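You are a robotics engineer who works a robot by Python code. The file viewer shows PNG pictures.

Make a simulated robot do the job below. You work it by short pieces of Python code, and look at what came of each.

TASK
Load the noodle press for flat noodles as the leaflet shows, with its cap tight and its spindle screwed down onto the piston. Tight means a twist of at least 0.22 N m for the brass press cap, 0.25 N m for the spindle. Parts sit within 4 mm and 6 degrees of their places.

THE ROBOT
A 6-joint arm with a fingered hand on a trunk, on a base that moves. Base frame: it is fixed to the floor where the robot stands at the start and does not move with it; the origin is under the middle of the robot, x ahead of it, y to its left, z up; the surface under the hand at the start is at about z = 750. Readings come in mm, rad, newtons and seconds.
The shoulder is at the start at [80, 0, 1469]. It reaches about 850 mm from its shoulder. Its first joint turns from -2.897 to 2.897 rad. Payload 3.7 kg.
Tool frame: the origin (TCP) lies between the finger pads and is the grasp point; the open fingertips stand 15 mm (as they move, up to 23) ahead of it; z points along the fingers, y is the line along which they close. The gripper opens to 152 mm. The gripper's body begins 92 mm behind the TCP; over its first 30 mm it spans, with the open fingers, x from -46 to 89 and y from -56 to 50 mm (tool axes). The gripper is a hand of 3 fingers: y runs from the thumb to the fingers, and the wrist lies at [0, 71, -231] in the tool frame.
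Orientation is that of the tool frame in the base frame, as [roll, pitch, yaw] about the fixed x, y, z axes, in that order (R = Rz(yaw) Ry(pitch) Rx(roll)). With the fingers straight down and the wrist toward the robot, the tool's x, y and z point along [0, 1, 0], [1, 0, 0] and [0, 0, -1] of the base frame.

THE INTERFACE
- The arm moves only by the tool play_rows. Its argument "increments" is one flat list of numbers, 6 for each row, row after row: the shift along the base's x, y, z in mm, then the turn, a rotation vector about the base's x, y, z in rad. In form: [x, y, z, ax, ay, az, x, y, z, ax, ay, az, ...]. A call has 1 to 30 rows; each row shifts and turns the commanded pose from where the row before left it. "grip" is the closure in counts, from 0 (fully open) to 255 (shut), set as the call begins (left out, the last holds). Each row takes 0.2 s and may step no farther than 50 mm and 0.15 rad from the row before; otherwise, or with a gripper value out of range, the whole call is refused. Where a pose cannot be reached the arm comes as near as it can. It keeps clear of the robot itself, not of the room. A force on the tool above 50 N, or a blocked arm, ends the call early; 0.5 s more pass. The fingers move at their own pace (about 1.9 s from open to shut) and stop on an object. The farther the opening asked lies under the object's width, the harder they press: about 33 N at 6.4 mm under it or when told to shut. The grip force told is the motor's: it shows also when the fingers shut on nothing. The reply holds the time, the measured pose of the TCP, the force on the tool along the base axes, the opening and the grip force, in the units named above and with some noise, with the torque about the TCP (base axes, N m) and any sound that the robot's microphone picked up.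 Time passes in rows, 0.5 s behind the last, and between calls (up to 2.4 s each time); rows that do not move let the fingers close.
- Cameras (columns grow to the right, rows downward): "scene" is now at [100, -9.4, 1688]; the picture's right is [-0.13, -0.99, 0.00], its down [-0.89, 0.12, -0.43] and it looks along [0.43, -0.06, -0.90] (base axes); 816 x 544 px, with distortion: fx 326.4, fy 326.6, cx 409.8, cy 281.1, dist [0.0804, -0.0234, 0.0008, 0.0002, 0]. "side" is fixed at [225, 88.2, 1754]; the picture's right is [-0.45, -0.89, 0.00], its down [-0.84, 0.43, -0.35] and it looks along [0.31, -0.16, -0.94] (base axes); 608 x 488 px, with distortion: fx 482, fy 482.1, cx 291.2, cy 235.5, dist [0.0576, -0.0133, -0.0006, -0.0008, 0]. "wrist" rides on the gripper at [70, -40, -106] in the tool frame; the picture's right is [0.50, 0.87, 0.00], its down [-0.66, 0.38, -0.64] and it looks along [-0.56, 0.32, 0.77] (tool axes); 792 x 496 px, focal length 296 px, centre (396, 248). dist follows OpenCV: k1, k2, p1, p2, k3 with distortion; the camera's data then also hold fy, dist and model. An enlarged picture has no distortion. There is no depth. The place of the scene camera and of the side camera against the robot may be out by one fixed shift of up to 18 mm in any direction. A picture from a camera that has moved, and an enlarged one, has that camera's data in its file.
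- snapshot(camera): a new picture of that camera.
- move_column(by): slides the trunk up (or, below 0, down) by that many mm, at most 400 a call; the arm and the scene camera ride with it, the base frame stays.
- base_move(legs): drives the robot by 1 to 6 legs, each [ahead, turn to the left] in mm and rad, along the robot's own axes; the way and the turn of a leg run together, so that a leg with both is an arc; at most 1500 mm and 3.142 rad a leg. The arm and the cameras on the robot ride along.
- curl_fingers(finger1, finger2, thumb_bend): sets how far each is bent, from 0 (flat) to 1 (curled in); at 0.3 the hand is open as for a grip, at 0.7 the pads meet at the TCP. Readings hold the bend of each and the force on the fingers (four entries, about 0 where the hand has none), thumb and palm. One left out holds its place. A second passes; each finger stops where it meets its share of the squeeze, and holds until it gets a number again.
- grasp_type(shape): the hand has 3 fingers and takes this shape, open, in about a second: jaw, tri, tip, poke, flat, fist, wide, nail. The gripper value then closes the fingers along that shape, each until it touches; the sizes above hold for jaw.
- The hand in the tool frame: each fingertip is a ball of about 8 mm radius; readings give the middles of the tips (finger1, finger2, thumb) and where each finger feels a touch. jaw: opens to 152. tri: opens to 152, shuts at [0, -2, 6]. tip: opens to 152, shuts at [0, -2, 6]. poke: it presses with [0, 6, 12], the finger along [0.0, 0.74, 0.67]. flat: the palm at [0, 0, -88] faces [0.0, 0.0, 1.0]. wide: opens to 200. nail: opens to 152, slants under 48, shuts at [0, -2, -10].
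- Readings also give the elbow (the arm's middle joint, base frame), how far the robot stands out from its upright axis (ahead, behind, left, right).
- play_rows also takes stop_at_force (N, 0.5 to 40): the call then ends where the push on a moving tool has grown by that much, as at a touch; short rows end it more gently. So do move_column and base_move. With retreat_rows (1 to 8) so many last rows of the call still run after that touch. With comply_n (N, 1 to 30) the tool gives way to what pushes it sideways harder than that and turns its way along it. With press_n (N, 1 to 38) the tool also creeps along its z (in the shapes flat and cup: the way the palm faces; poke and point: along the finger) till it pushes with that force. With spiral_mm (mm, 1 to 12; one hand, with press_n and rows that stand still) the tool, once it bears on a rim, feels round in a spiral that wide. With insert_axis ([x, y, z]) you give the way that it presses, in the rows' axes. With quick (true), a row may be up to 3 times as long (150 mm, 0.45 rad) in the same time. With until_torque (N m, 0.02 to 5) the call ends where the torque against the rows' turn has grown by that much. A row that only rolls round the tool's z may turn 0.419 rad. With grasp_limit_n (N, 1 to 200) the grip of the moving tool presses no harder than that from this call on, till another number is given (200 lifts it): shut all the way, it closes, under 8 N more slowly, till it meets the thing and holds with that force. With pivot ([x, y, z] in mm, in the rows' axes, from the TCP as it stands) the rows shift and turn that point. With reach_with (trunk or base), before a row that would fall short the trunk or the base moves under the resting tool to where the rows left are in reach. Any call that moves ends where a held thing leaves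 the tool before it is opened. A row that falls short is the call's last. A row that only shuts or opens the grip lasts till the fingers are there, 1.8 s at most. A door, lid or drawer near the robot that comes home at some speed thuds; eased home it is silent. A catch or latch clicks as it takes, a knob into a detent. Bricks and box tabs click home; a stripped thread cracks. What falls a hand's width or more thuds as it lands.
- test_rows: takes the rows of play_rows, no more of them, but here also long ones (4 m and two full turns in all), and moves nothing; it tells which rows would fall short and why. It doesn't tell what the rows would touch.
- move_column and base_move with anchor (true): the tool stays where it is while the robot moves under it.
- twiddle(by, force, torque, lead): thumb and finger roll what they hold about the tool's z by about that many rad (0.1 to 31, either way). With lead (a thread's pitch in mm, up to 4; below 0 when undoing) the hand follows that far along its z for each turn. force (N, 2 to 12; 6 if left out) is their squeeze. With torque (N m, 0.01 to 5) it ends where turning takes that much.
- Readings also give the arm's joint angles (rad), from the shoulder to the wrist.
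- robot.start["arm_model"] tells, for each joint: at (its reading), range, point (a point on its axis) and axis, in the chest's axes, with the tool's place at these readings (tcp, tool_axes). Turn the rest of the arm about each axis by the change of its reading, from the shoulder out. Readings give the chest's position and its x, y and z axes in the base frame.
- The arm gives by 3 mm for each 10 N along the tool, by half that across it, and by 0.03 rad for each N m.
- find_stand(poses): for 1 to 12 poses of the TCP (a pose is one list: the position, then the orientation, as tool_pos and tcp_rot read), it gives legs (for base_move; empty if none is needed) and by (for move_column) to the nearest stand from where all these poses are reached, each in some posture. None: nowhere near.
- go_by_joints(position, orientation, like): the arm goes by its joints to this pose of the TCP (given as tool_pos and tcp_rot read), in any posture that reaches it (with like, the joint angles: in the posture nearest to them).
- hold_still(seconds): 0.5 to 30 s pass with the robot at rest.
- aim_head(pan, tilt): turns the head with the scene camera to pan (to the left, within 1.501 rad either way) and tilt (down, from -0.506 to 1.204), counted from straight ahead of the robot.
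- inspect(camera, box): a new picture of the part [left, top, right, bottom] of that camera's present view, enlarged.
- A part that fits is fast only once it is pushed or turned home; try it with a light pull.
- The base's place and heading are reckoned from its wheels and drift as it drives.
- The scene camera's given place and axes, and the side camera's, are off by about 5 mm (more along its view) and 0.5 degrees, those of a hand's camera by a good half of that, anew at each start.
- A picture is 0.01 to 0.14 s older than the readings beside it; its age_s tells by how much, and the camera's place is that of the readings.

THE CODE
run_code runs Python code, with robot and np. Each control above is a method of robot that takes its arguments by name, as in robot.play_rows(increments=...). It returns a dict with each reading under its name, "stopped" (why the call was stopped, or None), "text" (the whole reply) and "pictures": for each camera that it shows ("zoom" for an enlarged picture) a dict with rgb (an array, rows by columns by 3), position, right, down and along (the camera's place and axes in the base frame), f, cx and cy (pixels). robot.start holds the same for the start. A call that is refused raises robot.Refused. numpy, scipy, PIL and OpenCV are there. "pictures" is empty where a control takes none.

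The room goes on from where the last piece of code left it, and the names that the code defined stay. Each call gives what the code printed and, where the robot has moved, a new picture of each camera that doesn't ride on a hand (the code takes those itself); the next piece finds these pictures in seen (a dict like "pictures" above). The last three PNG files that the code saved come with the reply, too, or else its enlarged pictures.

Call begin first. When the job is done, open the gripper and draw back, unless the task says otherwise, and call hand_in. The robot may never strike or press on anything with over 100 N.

Request:
begin()

```text
The code runs in /workdir/runs/start0.
t: 0.0
tool_pos: [329.3, -17.0, 797.2]
tcp_rot: [-3.141, 0.001, 1.572]
ft_force: [0.8, 1.3, 0.5]
ft_torque: [0.01, -0.02, -0.02]
width: 152.0
finger_force: 0.1
shape: jaw
bend: [0.3, 0.3, 0.3]
finger forces: [0.0, 0.0, 0.0, 0.0, 0.0, 0.0]
fingertips: [[72.8, 42.1, 6.0], [-72.2, 42.0, 6.3], [-0.1, -85.1, 5.5]]
joint angles: [0.051, 0.129, 0.0, 1.161, -0.035, -1.986, -0.052]
elbow: [157.3, -3.6, 1134.7]
trunk travel left (down, up): [-829.0, 11.0]
robot x, y, heading: [1.0, -1.6, -0.003]
stands out: [452.0, 268.0, 304.0, 304.0]
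chest position: [0.3, 0.2, 1468.1]
chest axes: [[1.0, 0.0, 0.0], [0.0, 1.0, 0.0], [0.0, 0.0, 1.0]]
head pan, tilt: [-0.134, 1.126]
at 0 s; pictures: scene, side
```

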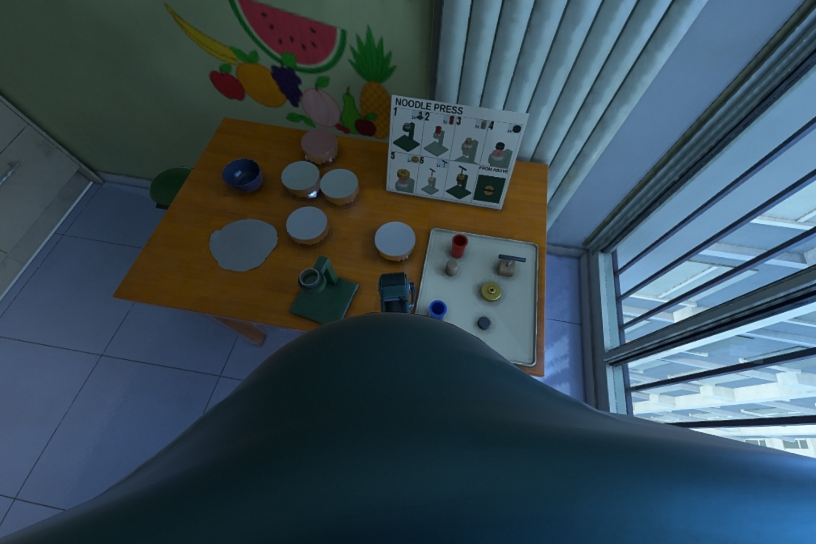

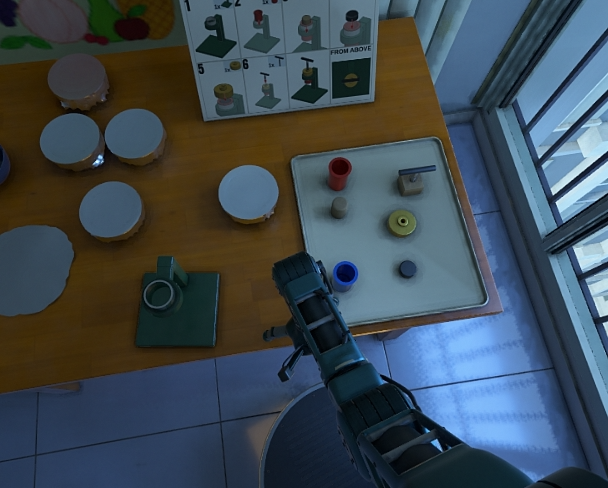

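```python
from PIL import Image
import cv2
def save(p,name,scale=1,gain=1.0):
    a=p['rgb'] if isinstance(p,dict) else p
    a=np.clip(a.astype(float)*gain,0,255).astype(np.uint8)
    im=Image.fromarray(a)
    if scale!=1: im=im.resize((int(im.width*scale),int(im.height*scale)),Image.LANCZOS)
    im.save(name)
r=robot.inspect(camera='scene',box=[380,85,540,215]); z1=r['pictures']['zoom']; save(z1,'a.png',1,1.6); print(z1['rgb'].shape)
r=robot.inspect(camera='side',box=[180,0,385,125]); z2=r['pictures']['zoom']; save(z2,'b.png',1,1.6)
r=robot.inspect(camera='side',box=[290,130,500,330]); z3=r['pictures']['zoom']; save(z3,'c.png',1,1.6)
print(robot.start.keys()); print(robot.start['arm_model'])
```

```text
(542, 816, 3)
dict_keys(['stopped', 'text', 't', 'tool_pos', 'tcp_rot', 'ft_force', 'ft_torque', 'width', 'finger_force', 'shape', 'bend', 'finger forces', 'fingertips', 'joint angles', 'elbow', 'trunk travel left (down, up)', 'robot x, y, heading', 'stands out', 'chest position', 'chest axes', 'head pan, tilt', 'pictures', 'arm_model'])
{'at': [0.05096, 0.12881, 0.0, 1.16099, -0.0356, -1.98688, -0.05323], 'range': [[-2.86234, 2.86234], [-1.15192, 2.16421], [0.0, 0.0], [0.03491, 2.56563], [-2.86234, 2.86234], [-2.00713, 0.95993], [-3.00197, 3.00197]], 'point': [[80.0, 0.0, 98.3], [80.0, 0.0, 0.1], [93.1, -0.7, -101.5], [158.5, -4.0, -333.9], [229.1, -7.6, -390.8], [399.9, -16.3, -440.2], [354.9, -16.3, -493.8]], 'axis': [[0.0, 0.0, -1.0], [-0.0509, -0.9987, 0.0], [0.0, 0.0, 0.0], [-0.0509, -0.9987, 0.0], [0.9595, -0.0489, -0.2774], [-0.041, -0.9986, 0.0342], [-0.6427, 0.0002, -0.7661]], 'slides': [False, False, False, False, False, False, False], 'tcp': [329.2, -16.3, -670.8], 'tool_axes': [[0.0003, 1.0, 0.0], [1.0, -0.0003, 0.0001], [0.0001, 0.0, -1.0]]}
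at 0 s; pictures: a.png, b.png, c.png
```

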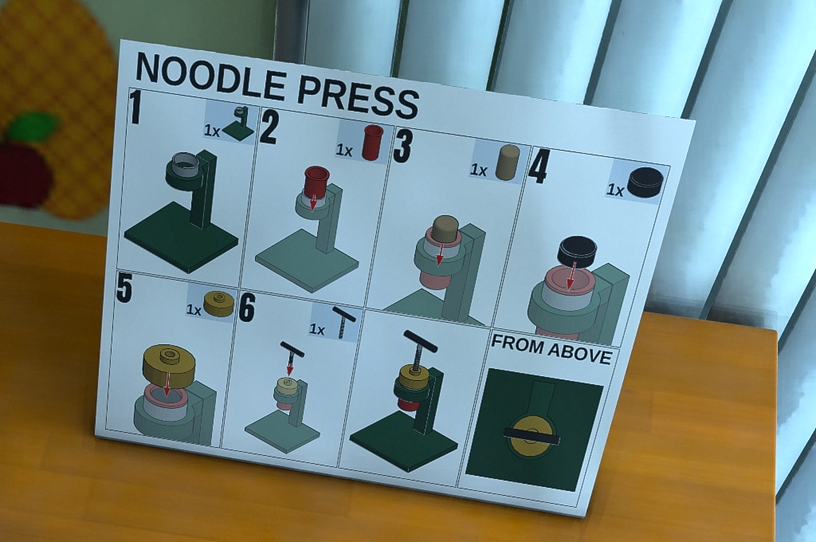

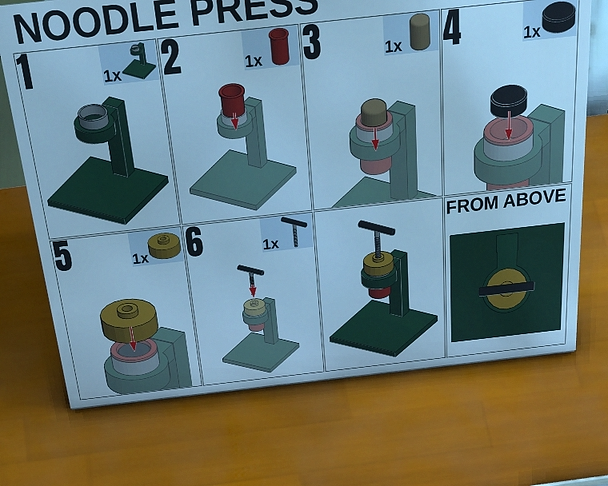

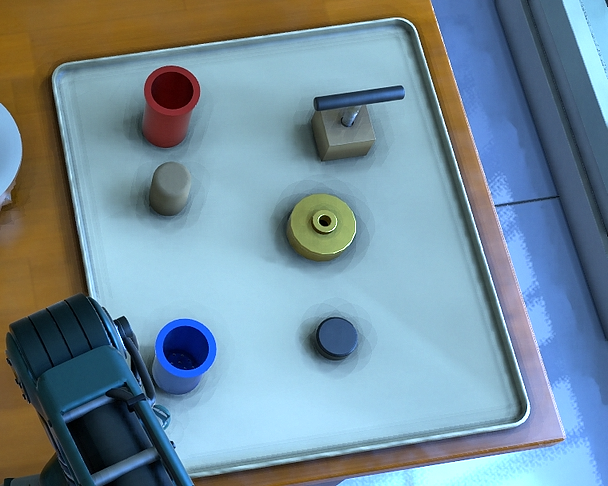

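```python
r=robot.inspect(camera='side',box=[185,0,285,65]); save(r['pictures']['zoom'],'a.png',1.5,1.6)
r=robot.inspect(camera='side',box=[280,0,380,65]); save(r['pictures']['zoom'],'b.png',1.5,1.6)
r=robot.inspect(camera='side',box=[120,245,235,355]); zs=r['pictures']['zoom']; save(zs,'c.png',1.5,2)
print({k:v for k,v in zs.items() if k!='rgb'})
for c in ['scene','side']: print({k:v for k,v in robot.start['pictures'][c].items() if k!='rgb'})
```

```text
{'position': array([ 225. ,   88.2, 1754. ]), 'right': array([-0.4532, -0.8914,  0.    ]), 'down': array([-0.8366,  0.4254, -0.3451]), 'along': array([ 0.3077, -0.1564, -0.9386]), 'f': 2140.2, 'cx': 805.3, 'cy': -42.3, 'age_s': 0.086}
{'position': array([ 100. ,   -9.4, 1688. ]), 'right': array([-0.1335, -0.991 ,  0.    ]), 'down': array([-0.8944,  0.1205, -0.4307]), 'along': array([ 0.4268, -0.0575, -0.9025]), 'f': 326.4, 'cx': 409.8, 'cy': 281.1, 'fy': 326.6, 'dist': array([ 0.0804, -0.0234,  0.0008,  0.0002,  0.    ]), 'model': 'radial', 'age_s': 0.021}
{'position': array([ 225. ,   88.2, 1754. ]), 'right': array([-0.4532, -0.8914,  0.    ]), 'down': array([-0.8366,  0.4254, -0.3451]), 'along': array([ 0.3077, -0.1564, -0.9386]), 'f': 482.0, 'cx': 291.2, 'cy': 235.5, 'fy': 482.1, 'dist': array([ 0.0576, -0.0133, -0.0006, -0.0008,  0.    ]), 'model': 'radial', 'age_s': 0.086}
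at 0 s; pictures: a.png, b.png, c.png
```

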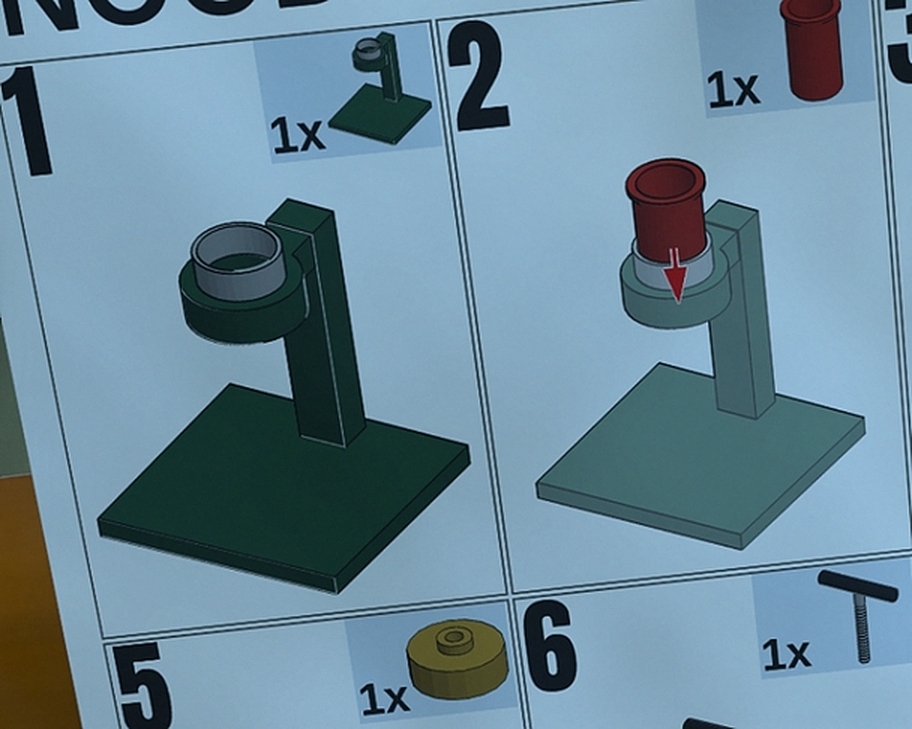

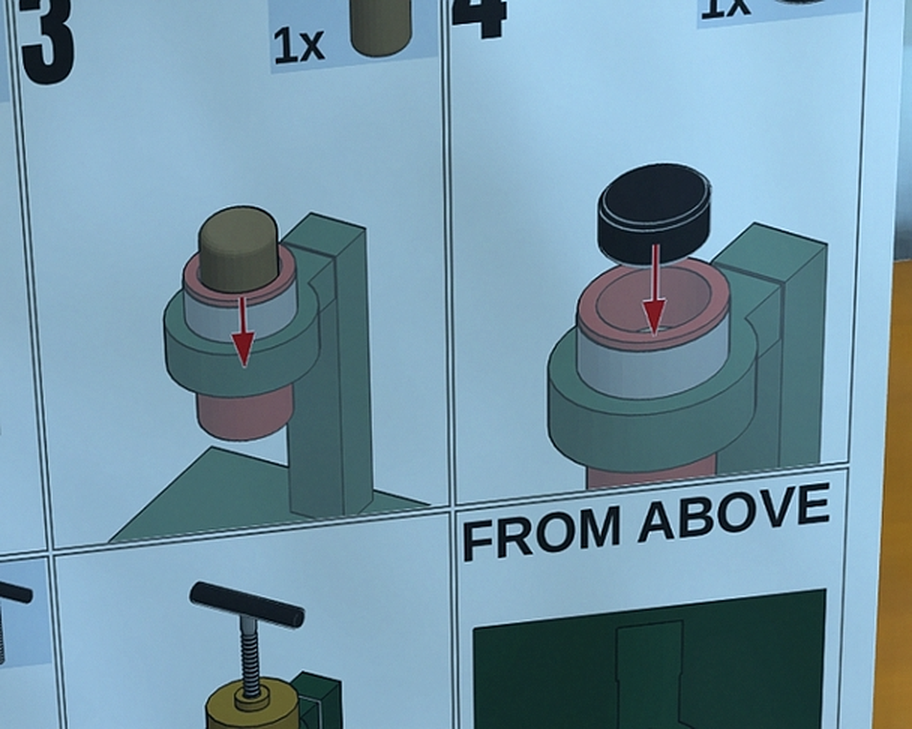

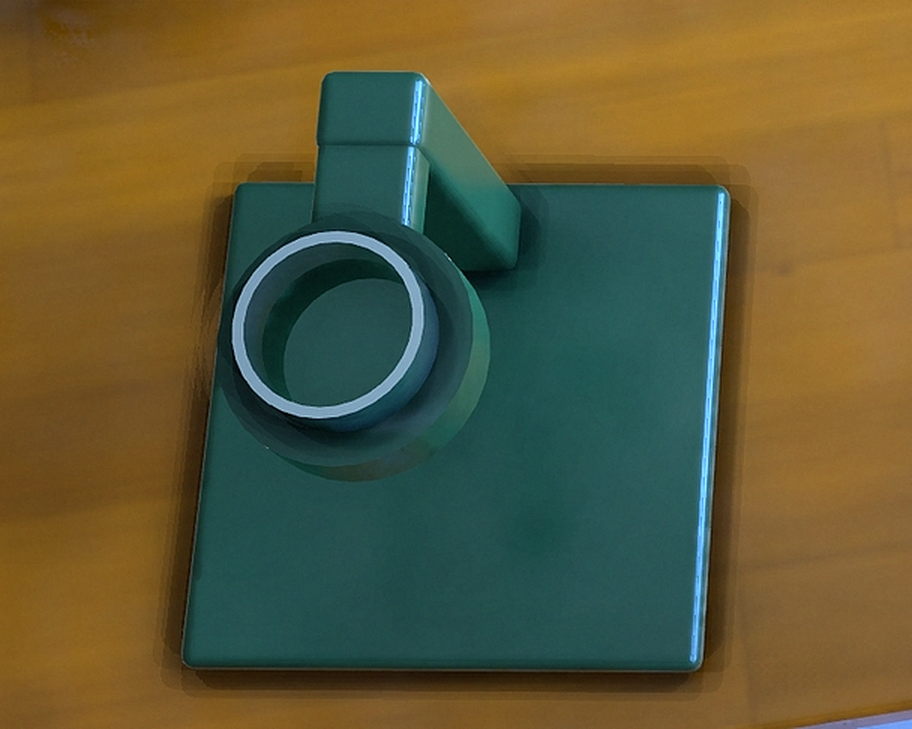

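```python
r=robot.inspect(camera='side',box=[195,55,290,122]); save(r['pictures']['zoom'],'a.png',1.5,1.6)
r=robot.inspect(camera='side',box=[285,42,380,112]); save(r['pictures']['zoom'],'b.png',1.5,1.6)
r=robot.snapshot(camera='wrist'); w=r['pictures']['wrist']; save(w,'c.png',1.3,1.5)
print({k:v for k,v in w.items() if k!='rgb'})
```

```text
{'position': array([290.3,  54.9, 904.4]), 'right': array([8.665e-01, 4.993e-01, 8.000e-04]), 'down': array([ 0.3815, -0.6631,  0.644 ]), 'along': array([ 0.322 , -0.5577, -0.765 ]), 'f': 296.1, 'cx': 396.0, 'cy': 248.0, 'age_s': 0.02}
at 0 s; pictures: a.png, b.png, c.png
```

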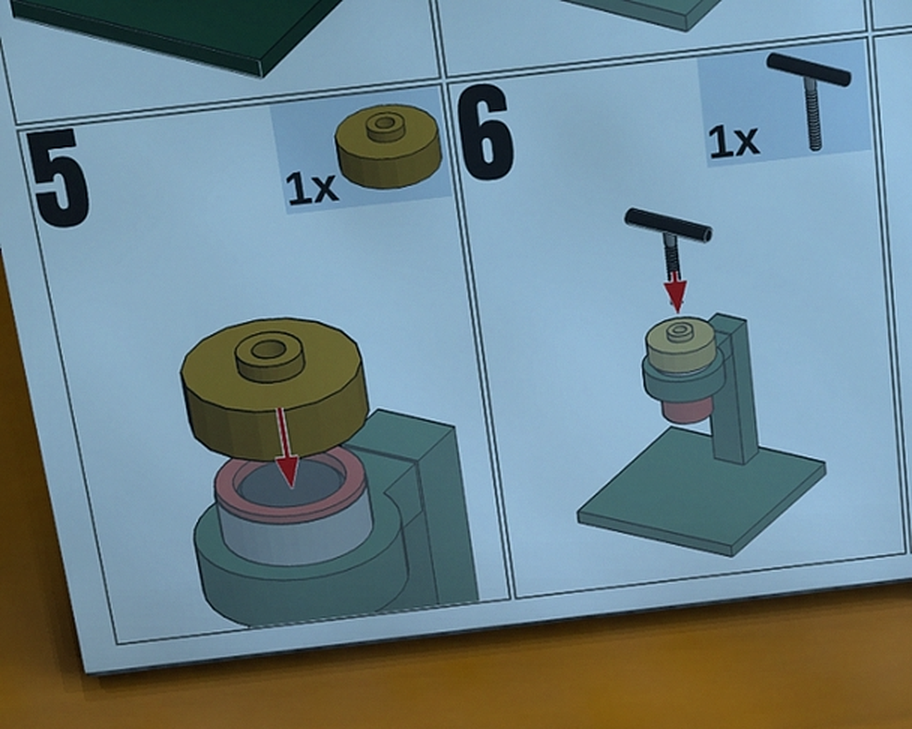

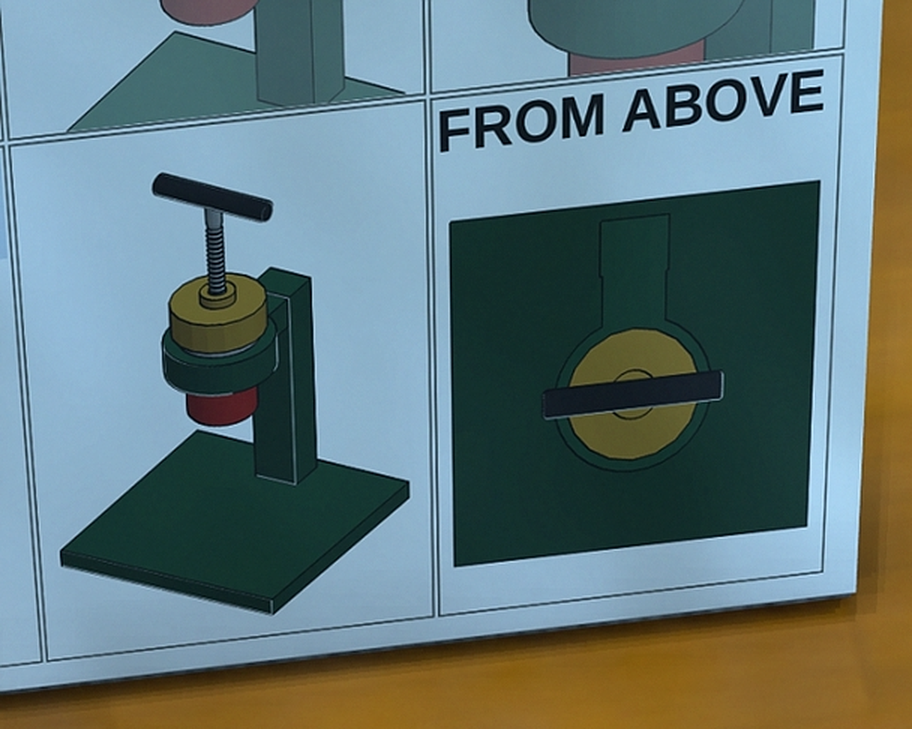

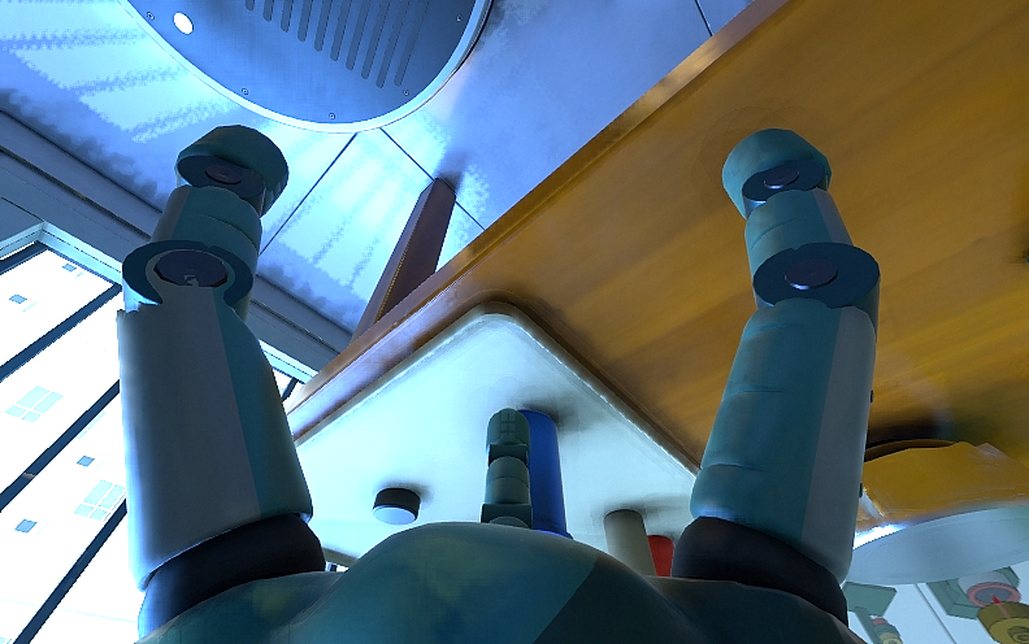

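```python
from scipy.spatial.transform import Rotation as Rot
np.set_printoptions(precision=3,suppress=True,linewidth=160)
def ray(p,u,v):
    f=p['f']; fy=p.get('fy',f)
    if 'dist' in p and p['dist'] is not None:
        K=np.array([[f,0,p['cx']],[0,fy,p['cy']],[0,0,1.]])
        x,y=cv2.undistortPoints(np.array([[[u,v]]],float),K,np.array(p['dist'],float))[0,0]
    else: x,y=(u-p['cx'])/f,(v-p['cy'])/fy
    d=x*np.array(p['right'])+y*np.array(p['down'])+np.array(p['along'])
    return np.array(p['position'],float),d/np.linalg.norm(d)
def onz(p,u,v,z):
    o,d=ray(p,u,v); return o+d*(z-o[2])/d[2]
def proj(p,X):
    X=np.atleast_2d(X)-np.array(p['position'])
    c=np.stack([X@p['right'],X@p['down'],X@p['along']],1)
    x,y=c[:,0]/c[:,2],c[:,1]/c[:,2]
    if 'dist' in p and p['dist'] is not None:
        k1,k2,p1,p2,k3=p['dist']; r2=x*x+y*y; g=1+k1*r2+k2*r2**2+k3*r2**3
        x,y=x*g+2*p1*x*y+p2*(r2+2*x*x), y*g+p1*(r2+2*y*y)+2*p2*x*y
    return np.stack([p['cx']+p['f']*x,p['cy']+p.get('fy',p['f'])*y],1)
def tri(obs):
    A=np.zeros((3,3));b=np.zeros(3);rs=[]
    for p,u,v in obs:
        o,d=ray(p,u,v);M=np.eye(3)-np.outer(d,d);A+=M;b+=M@o;rs.append((o,M))
    X=np.linalg.solve(A,b)
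    return X,[round(float(np.linalg.norm(M@(X-o))),2) for o,M in rs]
S0=robot.start['pictures']['side'];C0=robot.start['pictures']['scene']
for n,(u,v) in dict(red_bot=(166,128),dough_bot=(168,200),blue_bot=(177,374),block=(344,140),cap=(322,235),piston=(335,343)).items():
    print(n,onz(z3,u,v,753))
for (u,v) in [(235,184),(728,186),(702,668),(184,667)]: print(onz(zs,u/1.5,v/1.5,760))
for z in [860,880,900,920]: print(z,onz(zs,329/1.5,324/1.5,z),np.linalg.norm(onz(zs,234/1.5,324/1.5,z)-onz(zs,425/1.5,324/1.5,z)))
r=robot.inspect(camera='scene',box=[280,245,370,330]); zc=r['pictures']['zoom']; save(zc,'a.png',1,2)
r=robot.inspect(camera='scene',box=[415,220,545,340]); zc2=r['pictures']['zoom']; save(zc2,'b.png',1,2)
r=robot.inspect(camera='side',box=[300,145,380,225]); save(r['pictures']['zoom'],'c.png',1,3)
```

```text
red_bot [ 620.102 -232.248  753.   ]
dough_bot [ 554.577 -198.261  753.   ]
blue_bot [ 406.324 -125.472  753.   ]
block [ 533.157 -375.586  753.   ]
cap [ 460.453 -306.888  753.   ]
piston [ 367.693 -263.547  753.   ]
[616.922 239.12  760.   ]
[544.64   98.416 760.   ]
[409.206 167.362 760.   ]
[480.944 307.803 760.   ]
860 [526.705 214.968 860.   ] 54.260649172453846
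880 [519.956 212.132 880.   ] 53.046764403495075
900 [513.206 209.296 900.   ] 51.83287963453639
920 [506.457 206.46  920.   ] 50.6189948655777
at 0 s; pictures: a.png, b.png, c.png
```

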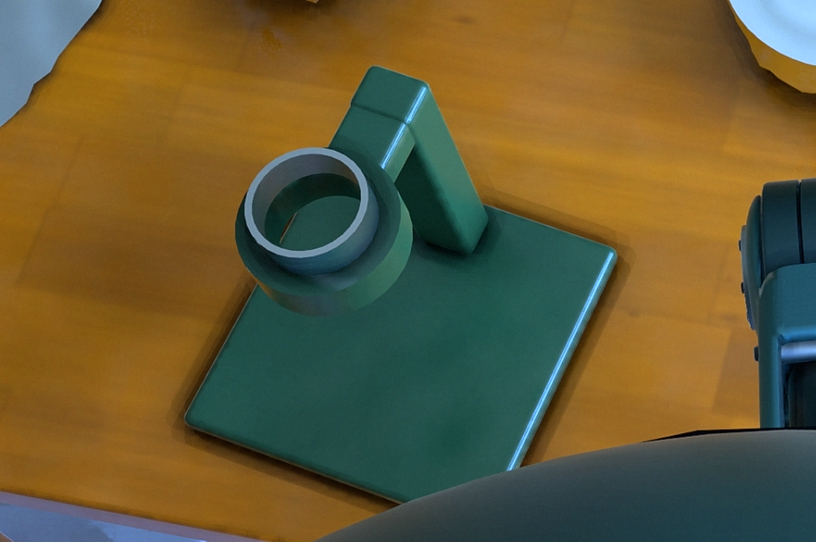

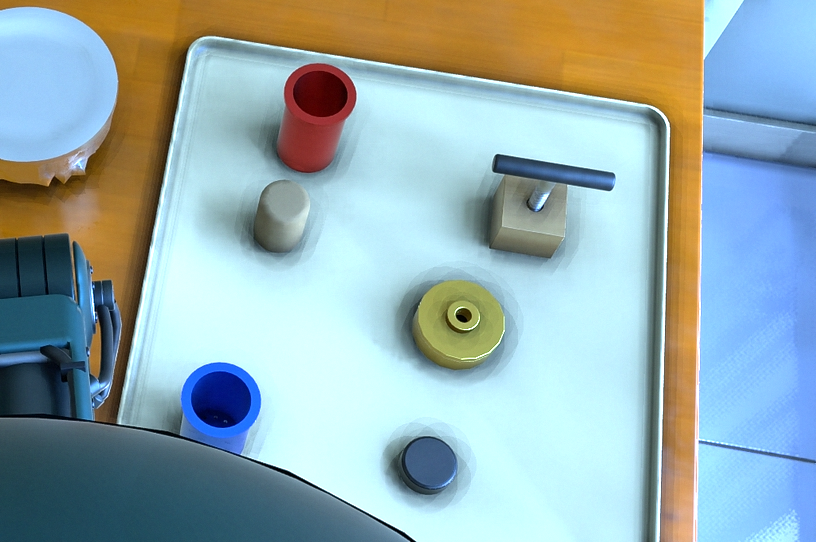

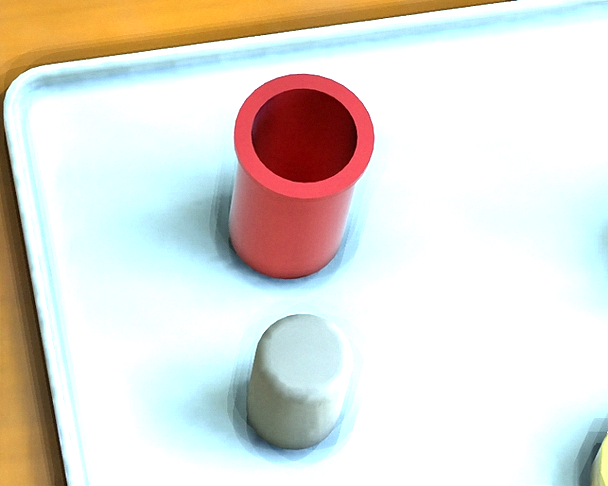

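```python
AM=robot.start['arm_model']
q0=np.array(AM['at']);PT=np.array(AM['point']);AX=np.array(AM['axis']);RG=np.array(AM['range'])
T0=np.eye(4);T0[:3,:3]=np.array(AM['tool_axes']).T;T0[:3,3]=AM['tcp']
def fk(q):
    T=np.eye(4)
    for i in range(7):
        if i==2: continue
        a=AX[i]/np.linalg.norm(AX[i]);R=Rot.from_rotvec(a*(q[i]-q0[i])).as_matrix()
        M=np.eye(4);M[:3,:3]=R;M[:3,3]=PT[i]-R@PT[i];T=T@M
    return T@T0
from scipy.optimize import least_squares
IDX=[0,1,3,4,5,6]
def ik(p,R,qi):
    def f(x):
        q=np.zeros(7);q[IDX]=x;T=fk(q)
        return np.r_[(T[:3,3]-p)/100,Rot.from_matrix(T[:3,:3]@R.T).as_rotvec()]
    x0=np.clip(np.array(qi)[IDX],RG[IDX,0]+1e-4,RG[IDX,1]-1e-4)
    s=least_squares(f,x0,bounds=(RG[IDX,0],RG[IDX,1]))
    q=np.zeros(7);q[IDX]=s.x
    return q,np.linalg.norm(s.fun)
def Rdown(yaw):  # yaw=0: start orientation (wrist toward the robot)
    return Rot.from_rotvec([0,0,yaw]).as_matrix()@np.array([[0,1,0],[1,0,0],[0,0,-1.]]).T
for chest in [1468,1350,1250]:
  for P in [(513,209,920)]:
    print('chest',chest,P)
    for sgn in [1,-1]:
        q=q0.copy()
        for yd in range(0,200,20):
            q,e=ik(np.array(P)-[0,0,chest],Rdown(np.radians(yd*sgn)),q)
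            print(yd*sgn,q,round(e,3))
```

```text
chest 1468 (513, 209, 920)
0 [-0.395  0.931  0.     0.236  0.254 -1.732  0.361] 0.095
20 [-0.437  0.935  0.     0.236  0.058 -1.761  0.081] 0.115
40 [-0.481  0.934  0.     0.236 -0.142 -1.753 -0.2  ] 0.109
60 [-0.522  0.929  0.     0.236 -0.332 -1.709 -0.477] 0.079
80 [-0.558  0.922  0.     0.236 -0.499 -1.633 -0.746] 0.027
100 [-0.587  0.999  0.     0.035 -0.639 -1.427 -0.936] 0.033
120 [-0.605  0.991  0.     0.035 -0.741 -1.31  -1.19 ] 0.118
140 [-0.609  0.987  0.     0.035 -0.788 -1.169 -1.468] 0.21
160 [-0.593  0.988  0.     0.035 -0.748 -1.007 -1.805] 0.3
180 [-0.549  0.996  0.     0.035 -0.558 -0.838 -2.265] 0.374
0 [-0.395  0.931  0.     0.236  0.254 -1.732  0.361] 0.095
-20 [-0.356  0.925  0.     0.236  0.432 -1.669  0.633] 0.052
-40 [-0.324  1.002  0.     0.035  0.584 -1.47   0.831] 0.0
-60 [-0.301  0.994  0.     0.035  0.704 -1.362  1.08 ] 0.081
-80 [-0.29   0.988  0.     0.035  0.776 -1.231  1.345] 0.171
-100 [-0.297  0.987  0.     0.035  0.779 -1.078  1.652] 0.263
-120 [-0.328  0.992  0.     0.035  0.662 -0.908  2.05 ] 0.346
-140 [-0.39   1.001  0.     0.035  0.349 -0.758  2.62 ] 0.401
-160 [-0.396  1.     0.     0.035  0.173 -0.715  3.002] 0.437
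-180 [-0.316  0.983  0.     0.035  0.343 -0.698  3.002] 0.582
chest 1350 (513, 209, 920)
0 [-0.378  0.427  0.     1.553  0.442 -2.007  0.741] 0.647
20 [-0.435  0.347  0.     1.654  0.104 -2.007  0.172] 0.741
40 [-0.488  0.368  0.     1.629 -0.254 -2.007 -0.421] 0.715
60 [-0.544  0.491  0.     1.459 -0.554 -2.007 -0.948] 0.574
80 [-0.559  1.077  0.     0.312 -0.546 -2.007 -0.923] 0.173
100 [-0.589  0.667  0.     1.202 -0.738 -2.007 -1.487] 0.082
120 [-0.597  0.608  0.     1.327 -0.742 -1.894 -1.758] 0.0
140 [-0.591  0.533  0.     1.465 -0.675 -1.727 -2.055] 0.0
160 [-0.567  0.47   0.     1.578 -0.535 -1.574 -2.36 ] 0.0
180 [-0.523  0.425  0.     1.655 -0.329 -1.458 -2.687] 0.0
0 [-0.378  0.427  0.     1.553  0.442 -2.007  0.741] 0.647
-20 [-0.354  1.2    0.     0.035  0.448 -1.905  0.707] 0.136
-40 [-0.322  1.194  0.     0.035  0.591 -1.809  0.995] 0.204
-60 [-0.3    1.188  0.     0.035  0.685 -1.69   1.277] 0.288
-80 [-0.291  1.185  0.     0.035  0.72  -1.553  1.567] 0.38
-100 [-0.301  1.188  0.     0.035  0.679 -1.404  1.889] 0.473
-120 [-0.335  1.196  0.     0.035  0.532 -1.256  2.274] 0.553
-140 [-0.395  1.205  0.     0.035  0.257 -1.143  2.753] 0.605
-160 [-0.394  1.205  0.     0.035  0.157 -1.115  3.002] 0.644
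-180 [-0.326  1.193  0.     0.035  0.279 -1.105  3.002] 0.789
chest 1250 (513, 209, 920)
0 [-0.288  0.357  0.     1.942  0.704 -2.007  0.93 ] 0.932
20 [-0.417  0.254  0.     2.051  0.155 -2.007  0.205] 1.033
40 [-0.534  0.281  0.     2.027 -0.389 -2.007 -0.509] 1.006
60 [-0.65   0.428  0.     1.853 -0.87  -2.007 -1.193] 0.852
80 [-0.673  0.549  0.     1.696 -0.997 -2.007 -1.576] 0.624
100 [-0.658  0.622  0.     1.614 -0.97  -2.007 -1.82 ] 0.38
120 [-0.625  0.667  0.     1.586 -0.871 -2.007 -2.029] 0.142
140 [-0.591  0.663  0.     1.636 -0.73  -1.957 -2.256] 0.0
160 [-0.567  0.611  0.     1.745 -0.557 -1.838 -2.521] 0.0
180 [-0.523  0.574  0.     1.821 -0.333 -1.756 -2.789] 0.0
0 [-0.288  0.357  0.     1.942  0.704 -2.007  0.93 ] 0.932
-20 [-0.228  0.507  0.     1.752  0.973 -2.007  1.443] 0.725
-40 [-0.233  0.595  0.     1.642  0.992 -2.007  1.724] 0.484
-60 [-0.259  0.651  0.     1.591  0.921 -2.007  1.942] 0.241
-80 [-0.301  0.683  0.     1.59   0.787 -2.007  2.148] 0.013
-100 [-0.32   0.631  0.     1.702  0.637 -1.884  2.408] 0.0
-120 [-0.356  0.587  0.     1.793  0.433 -1.785  2.675] 0.0
-140 [-0.408  0.561  0.     1.847  0.188 -1.728  2.946] 0.0
-160 [-0.476  0.55   0.     1.865 -0.021 -1.713  3.002] 0.246
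-180 [-0.542  0.559  0.     1.849 -0.203 -1.72   3.002] 0.556
at 0 s; pictures: none, as the robot has not moved
```

```python
import time
t0=time.time()
for h in [-700,-640,-560,-500,-440,-380]:
  for x in [300,380,460,540,620]:
    s=''
    q=np.array([0,0.4,0,1.6,0,-1.4,-3.0])
    qs={}
    for yd in range(175,-5,-10):
        q,e=ik(np.array([x,0,h]),Rdown(np.radians(yd)),q)
        s+='#' if e<0.005 else '.'
    print(h,x,s)
print(time.time()-t0)
```

```text
-700 300 ##################
-700 380 ##################
-700 460 #########.........
-700 540 ..................
-700 620 ..................
-640 300 #############.....
-640 380 ###############...
-640 460 #################.
-640 540 ########..........
-640 620 ..................
-560 300 ##########........
-560 380 .##########.......
-560 460 .###########......
-560 540 .############.....
-560 620 ######............
-500 300 .#######..........
-500 380 .########.........
-500 460 .#########........
-500 540 .###########......
-500 620 .########.........
-440 300 .######...........
-440 380 .######...........
-440 460 .#######..........
-440 540 .#########........
-440 620 .##########.......
-380 300 ..................
-380 380 .####.............
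-380 460 .#####............
-380 540 .#######..........
-380 620 .##########.......
27.91877007484436
at 0 s; pictures: none, as the robot has not moved
```

```python
last=robot.start
def upd(r):
    global last
    if 'tool_pos' in r: last=r
    return r
def cur():
    return np.array(last['tool_pos'],float),Rot.from_euler('xyz',last['tcp_rot']).as_matrix()
def yawof(R=None):
    if R is None: R=cur()[1]
    return np.degrees(np.arctan2(R[1,1],R[0,1]))
def tilt(R=None):
    if R is None: R=cur()[1]
    return np.degrees(R[:2,2])
def show(r=None):
    r=r or last
    R=Rot.from_euler('xyz',r['tcp_rot']).as_matrix()
    print('t',r['t'],'pos',r['tool_pos'],'yaw %.1f'%yawof(R),'tilt',tilt(R).round(2),'F',r['ft_force'],'T',r['ft_torque'],'w',r['width'],'ff',r['finger_force'],'stop',r['stopped'],'q',r['joint angles'],'chest',r['chest position'][2])
def seg(p0,R0,p1,R1,step=25,astep=0.1):
    d=np.array(p1,float)-p0; rv=Rot.from_matrix(R1@R0.T).as_rotvec()
    n=max(1,int(np.ceil(max(np.linalg.norm(d)/step,np.linalg.norm(rv)/astep))))
    return [list(np.r_[d,rv]/n)]*n
def path(wps,step=25,astep=0.1):
    p,R=cur();rows=[]
    for (p1,y) in wps:
        R1=Rdown(np.radians(y)) if np.isscalar(y) else y
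        rows+=seg(p,R,p1,R1,step,astep);p=np.array(p1,float);R=R1
    return rows
def flat(rows): return [float(x) for r in rows for x in r]
def play(rows,**kw):
    for i in range(0,len(rows),30):
        r=upd(robot.play_rows(increments=flat(rows[i:i+30]),**kw))
        if r['stopped']: print('STOPPED',r['stopped']);break
    return r
def go(wps,step=25,astep=0.1,**kw):
    r=play(path(wps,step,astep),**kw);show(r);return r
def test(wps):
    print(robot.test_rows(increments=flat(path(wps,40,0.14)))['text'])
test([((350,20,805),60),((380,20,880),110),((420,20,1000),125)])
```

```text
every row is in reach
fingertips at the last pose, as now bent (base frame): [[336.0, 13.0, 995.0], [456.0, 97.0, 995.0], [468.0, -48.0, 995.0]]
at 0 s; pictures: scene, side
```

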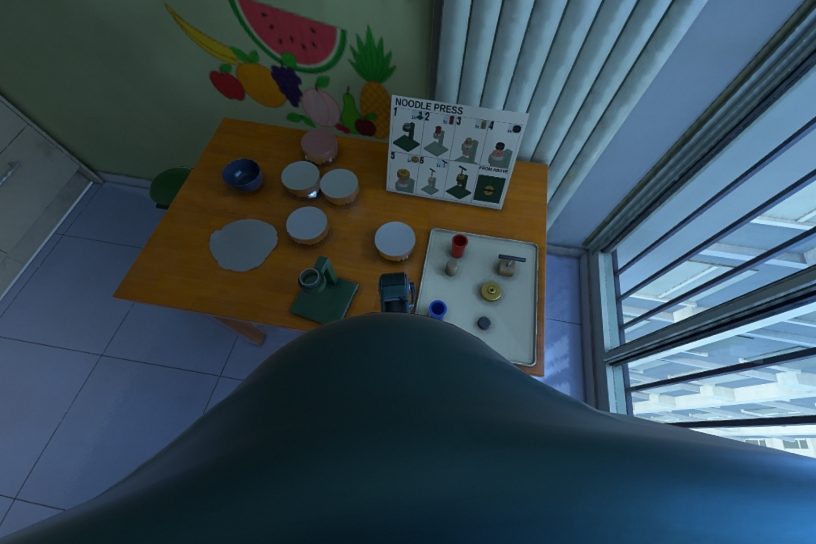

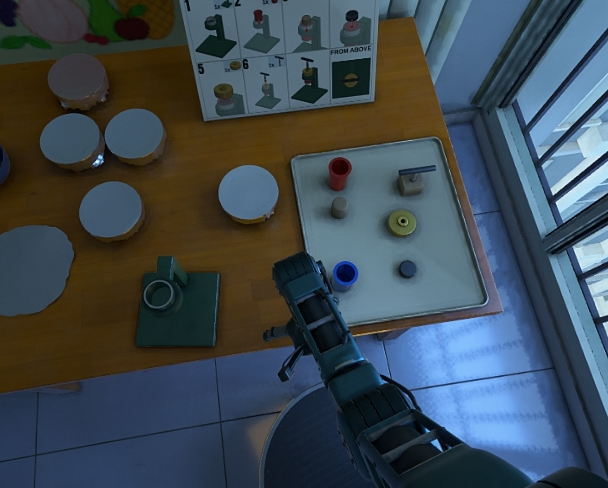

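```python
go([((350,20,805),60),((380,20,880),110),((420,20,1000),125)])
go([((480,130,1000),135)])
V={}
def snap(name=None,file=None,gain=1.6,scale=1.5):
    r=robot.snapshot(camera='wrist');p=r['pictures']['wrist']
    if name: V[name]=p
    if file: save(p,file,scale,gain)
    return p
snap('s1','a.png')
print(last['text'])
```

```text
t 5.7 pos [421.1, 20.3, 1000.5] yaw 125.0 tilt [-0.12 -0.13] F [0.4, 0.3, 0.3] T [0.01, -0.03, 0.03] w 152.0 ff 0.1 stop None q [-0.258, 0.091, 0.0, 1.998, -0.661, -1.759, -2.164] chest 1468.1
t 7.3 pos [479.5, 130.0, 999.2] yaw 134.7 tilt [0.11 0.14] F [0.3, 0.1, 0.0] T [0.01, 0.02, -0.01] w 152.0 ff 0.0 stop None q [-0.476, 0.318, 0.0, 1.672, -0.665, -1.703, -2.065] chest 1468.1
t: 7.3
tool_pos: [479.5, 130.0, 999.2]
tcp_rot: [-3.142, 0.003, -2.362]
ft_force: [0.3, 0.1, 0.0]
ft_torque: [0.01, 0.02, -0.01]
width: 152.0
finger_force: 0.0
shape: jaw
bend: [0.3, 0.3, 0.3]
finger forces: [0.1, 0.0, 0.0, 0.0, 0.0, 0.0]
fingertips: [[72.8, 42.1, 6.0], [-72.2, 42.0, 6.3], [-0.1, -85.1, 5.5]]
joint angles: [-0.476, 0.318, 0.0, 1.672, -0.665, -1.703, -2.065]
elbow: [205.3, 65.1, 1153.9]
joints allow a turn about the tool's z of: [0.524, -0.873]
trunk travel left (down, up): [-829.0, 11.0]
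robot x, y, heading: [1.0, -1.6, -0.003]
stands out: [552.0, 268.0, 304.0, 304.0]
chest position: [0.0, -0.1, 1468.1]
chest axes: [[1.0, 0.0, 0.0002], [0.0, 1.0, 0.0002], [-0.0002, -0.0002, 1.0]]
head pan, tilt: [-0.134, 1.126]
at 7 s; pictures: scene, side, a.png
```

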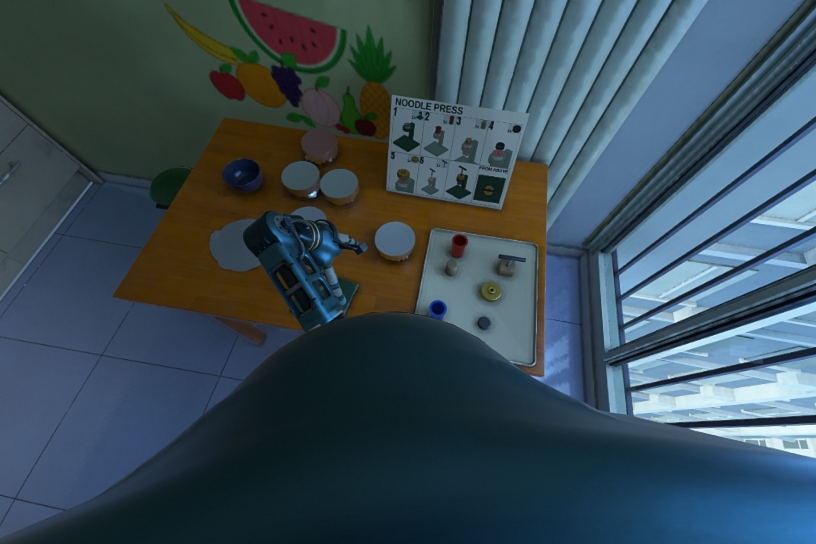

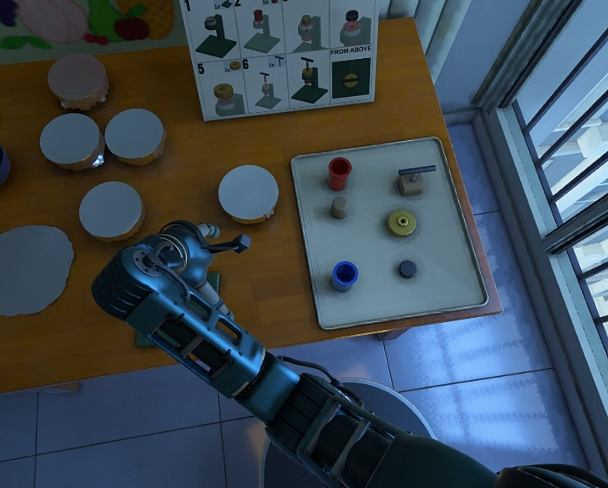

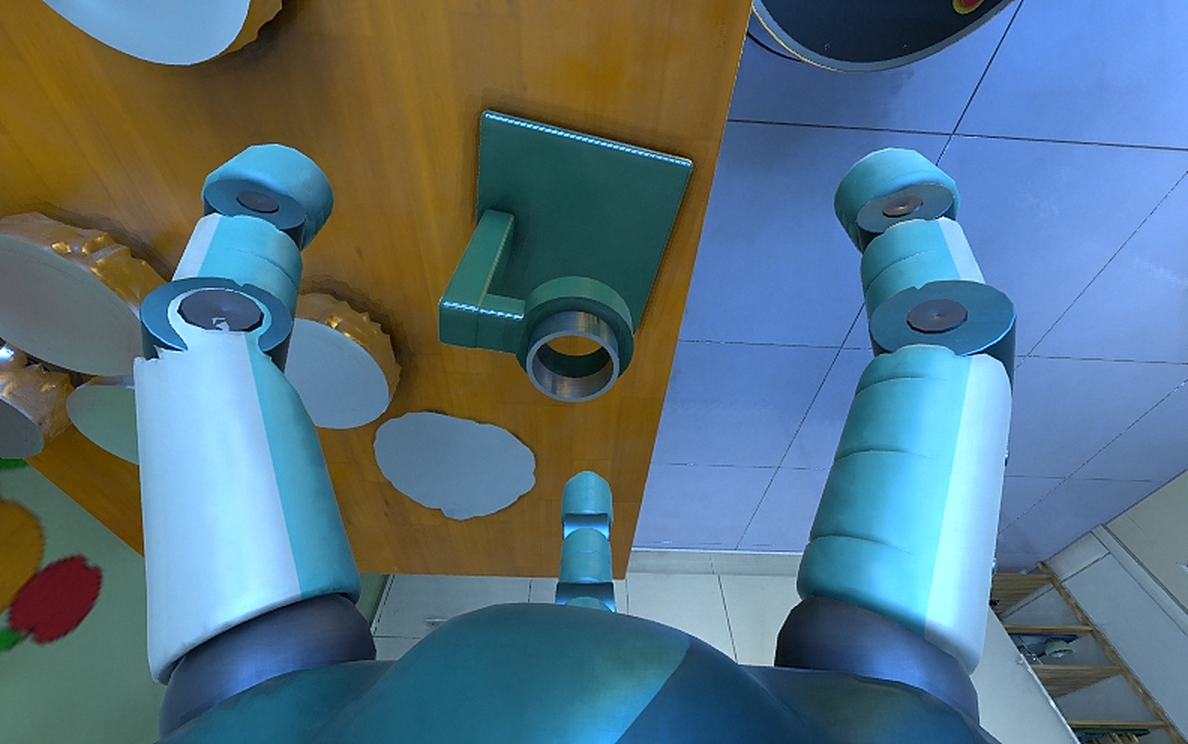

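```python
def zoomat(X,half_mm,name=None,file=None,cam='wrist',gain=1.6,scale=1):
    r=robot.snapshot(camera=cam);p=r['pictures'][cam]
    u,v=proj(p,X)[0];dist=(np.array(X)-p['position'])@p['along']
    H,W=p['rgb'].shape[:2]
    hh=half_mm*p['f']/dist;hw=hh*W/H
    box=[max(0,u-hw),max(0,v-hh),min(W,u+hw),min(H,v+hh)]
    r=robot.inspect(camera=cam,box=[int(round(b)) for b in box]);z=r['pictures']['zoom']
    z['full']=p; z['rd']={k:r.get(k) for k in ['tool_pos','tcp_rot']}
    if name: V[name]=z
    if file: save(z,file,scale,gain)
    return z
def sheet(ps,file,cols=2,gain=1.6,scale=1):
    ims=[np.clip((p['rgb'] if isinstance(p,dict) else p)*float(gain),0,255).astype(np.uint8) for p in ps]
    H=max(i.shape[0] for i in ims);W=max(i.shape[1] for i in ims)
    rows=(len(ims)+cols-1)//cols
    out=np.zeros((H*rows,W*cols,3),np.uint8)
    for k,i in enumerate(ims): out[(k//cols)*H:(k//cols)*H+i.shape[0],(k%cols)*W:(k%cols)*W+i.shape[1]]=i
    save(out,file,scale)
print(tri([(V['s1'],573/1.5,366/1.5),(zs,329/1.5,324/1.5),(zc,306,203)]))
RING=np.array([513,209,900.])
zoomat(RING,50,'r1')
go([((513,209,960),135)]); zoomat(RING,50,'r2'); print(robot.snapshot(camera='wrist').keys())
go([((513,209,960),180)]); zoomat(RING,50,'r3')
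go([((513,209,960),135),((513,209,960),100)]); zoomat(RING,50,'r4')
sheet([V['r%d'%i] for i in (1,2,3,4)],'a.png')
snap('s2','b.png')
```

```text
(array([512.232, 204.868, 909.978]), [1.11, 3.83, 4.1])
t 8.7 pos [513.9, 209.2, 960.1] yaw 135.4 tilt [-0.02 -0.06] F [0.2, -0.2, 0.5] T [-0.02, 0.0, -0.01] w 152.0 ff 0.2 stop None q [-0.593, 0.515, 0.0, 1.197, -0.681, -1.553, -1.812] chest 1468.1
dict_keys(['stopped', 'text', 'taken', 'pictures'])
t 10.7 pos [512.7, 208.4, 960.7] yaw 180.0 tilt [-0.21 -0.29] F [-0.8, -0.1, 0.2] T [0.03, -0.02, -0.01] w 152.0 ff 0.0 stop None q [-0.527, 0.372, 0.0, 1.44, -0.354, -1.21, -2.594] chest 1468.1
t 14.1 pos [510.6, 210.4, 960.6] yaw 99.9 tilt [ 0.41 -0.02] F [-0.2, -0.3, -0.2] T [0.02, 0.04, 0.01] w 152.0 ff 0.0 stop None q [-0.592, 0.681, 0.0, 0.89, -0.658, -1.829, -1.237] chest 1468.1
at 14 s; pictures: scene, side, a.png, b.png
```

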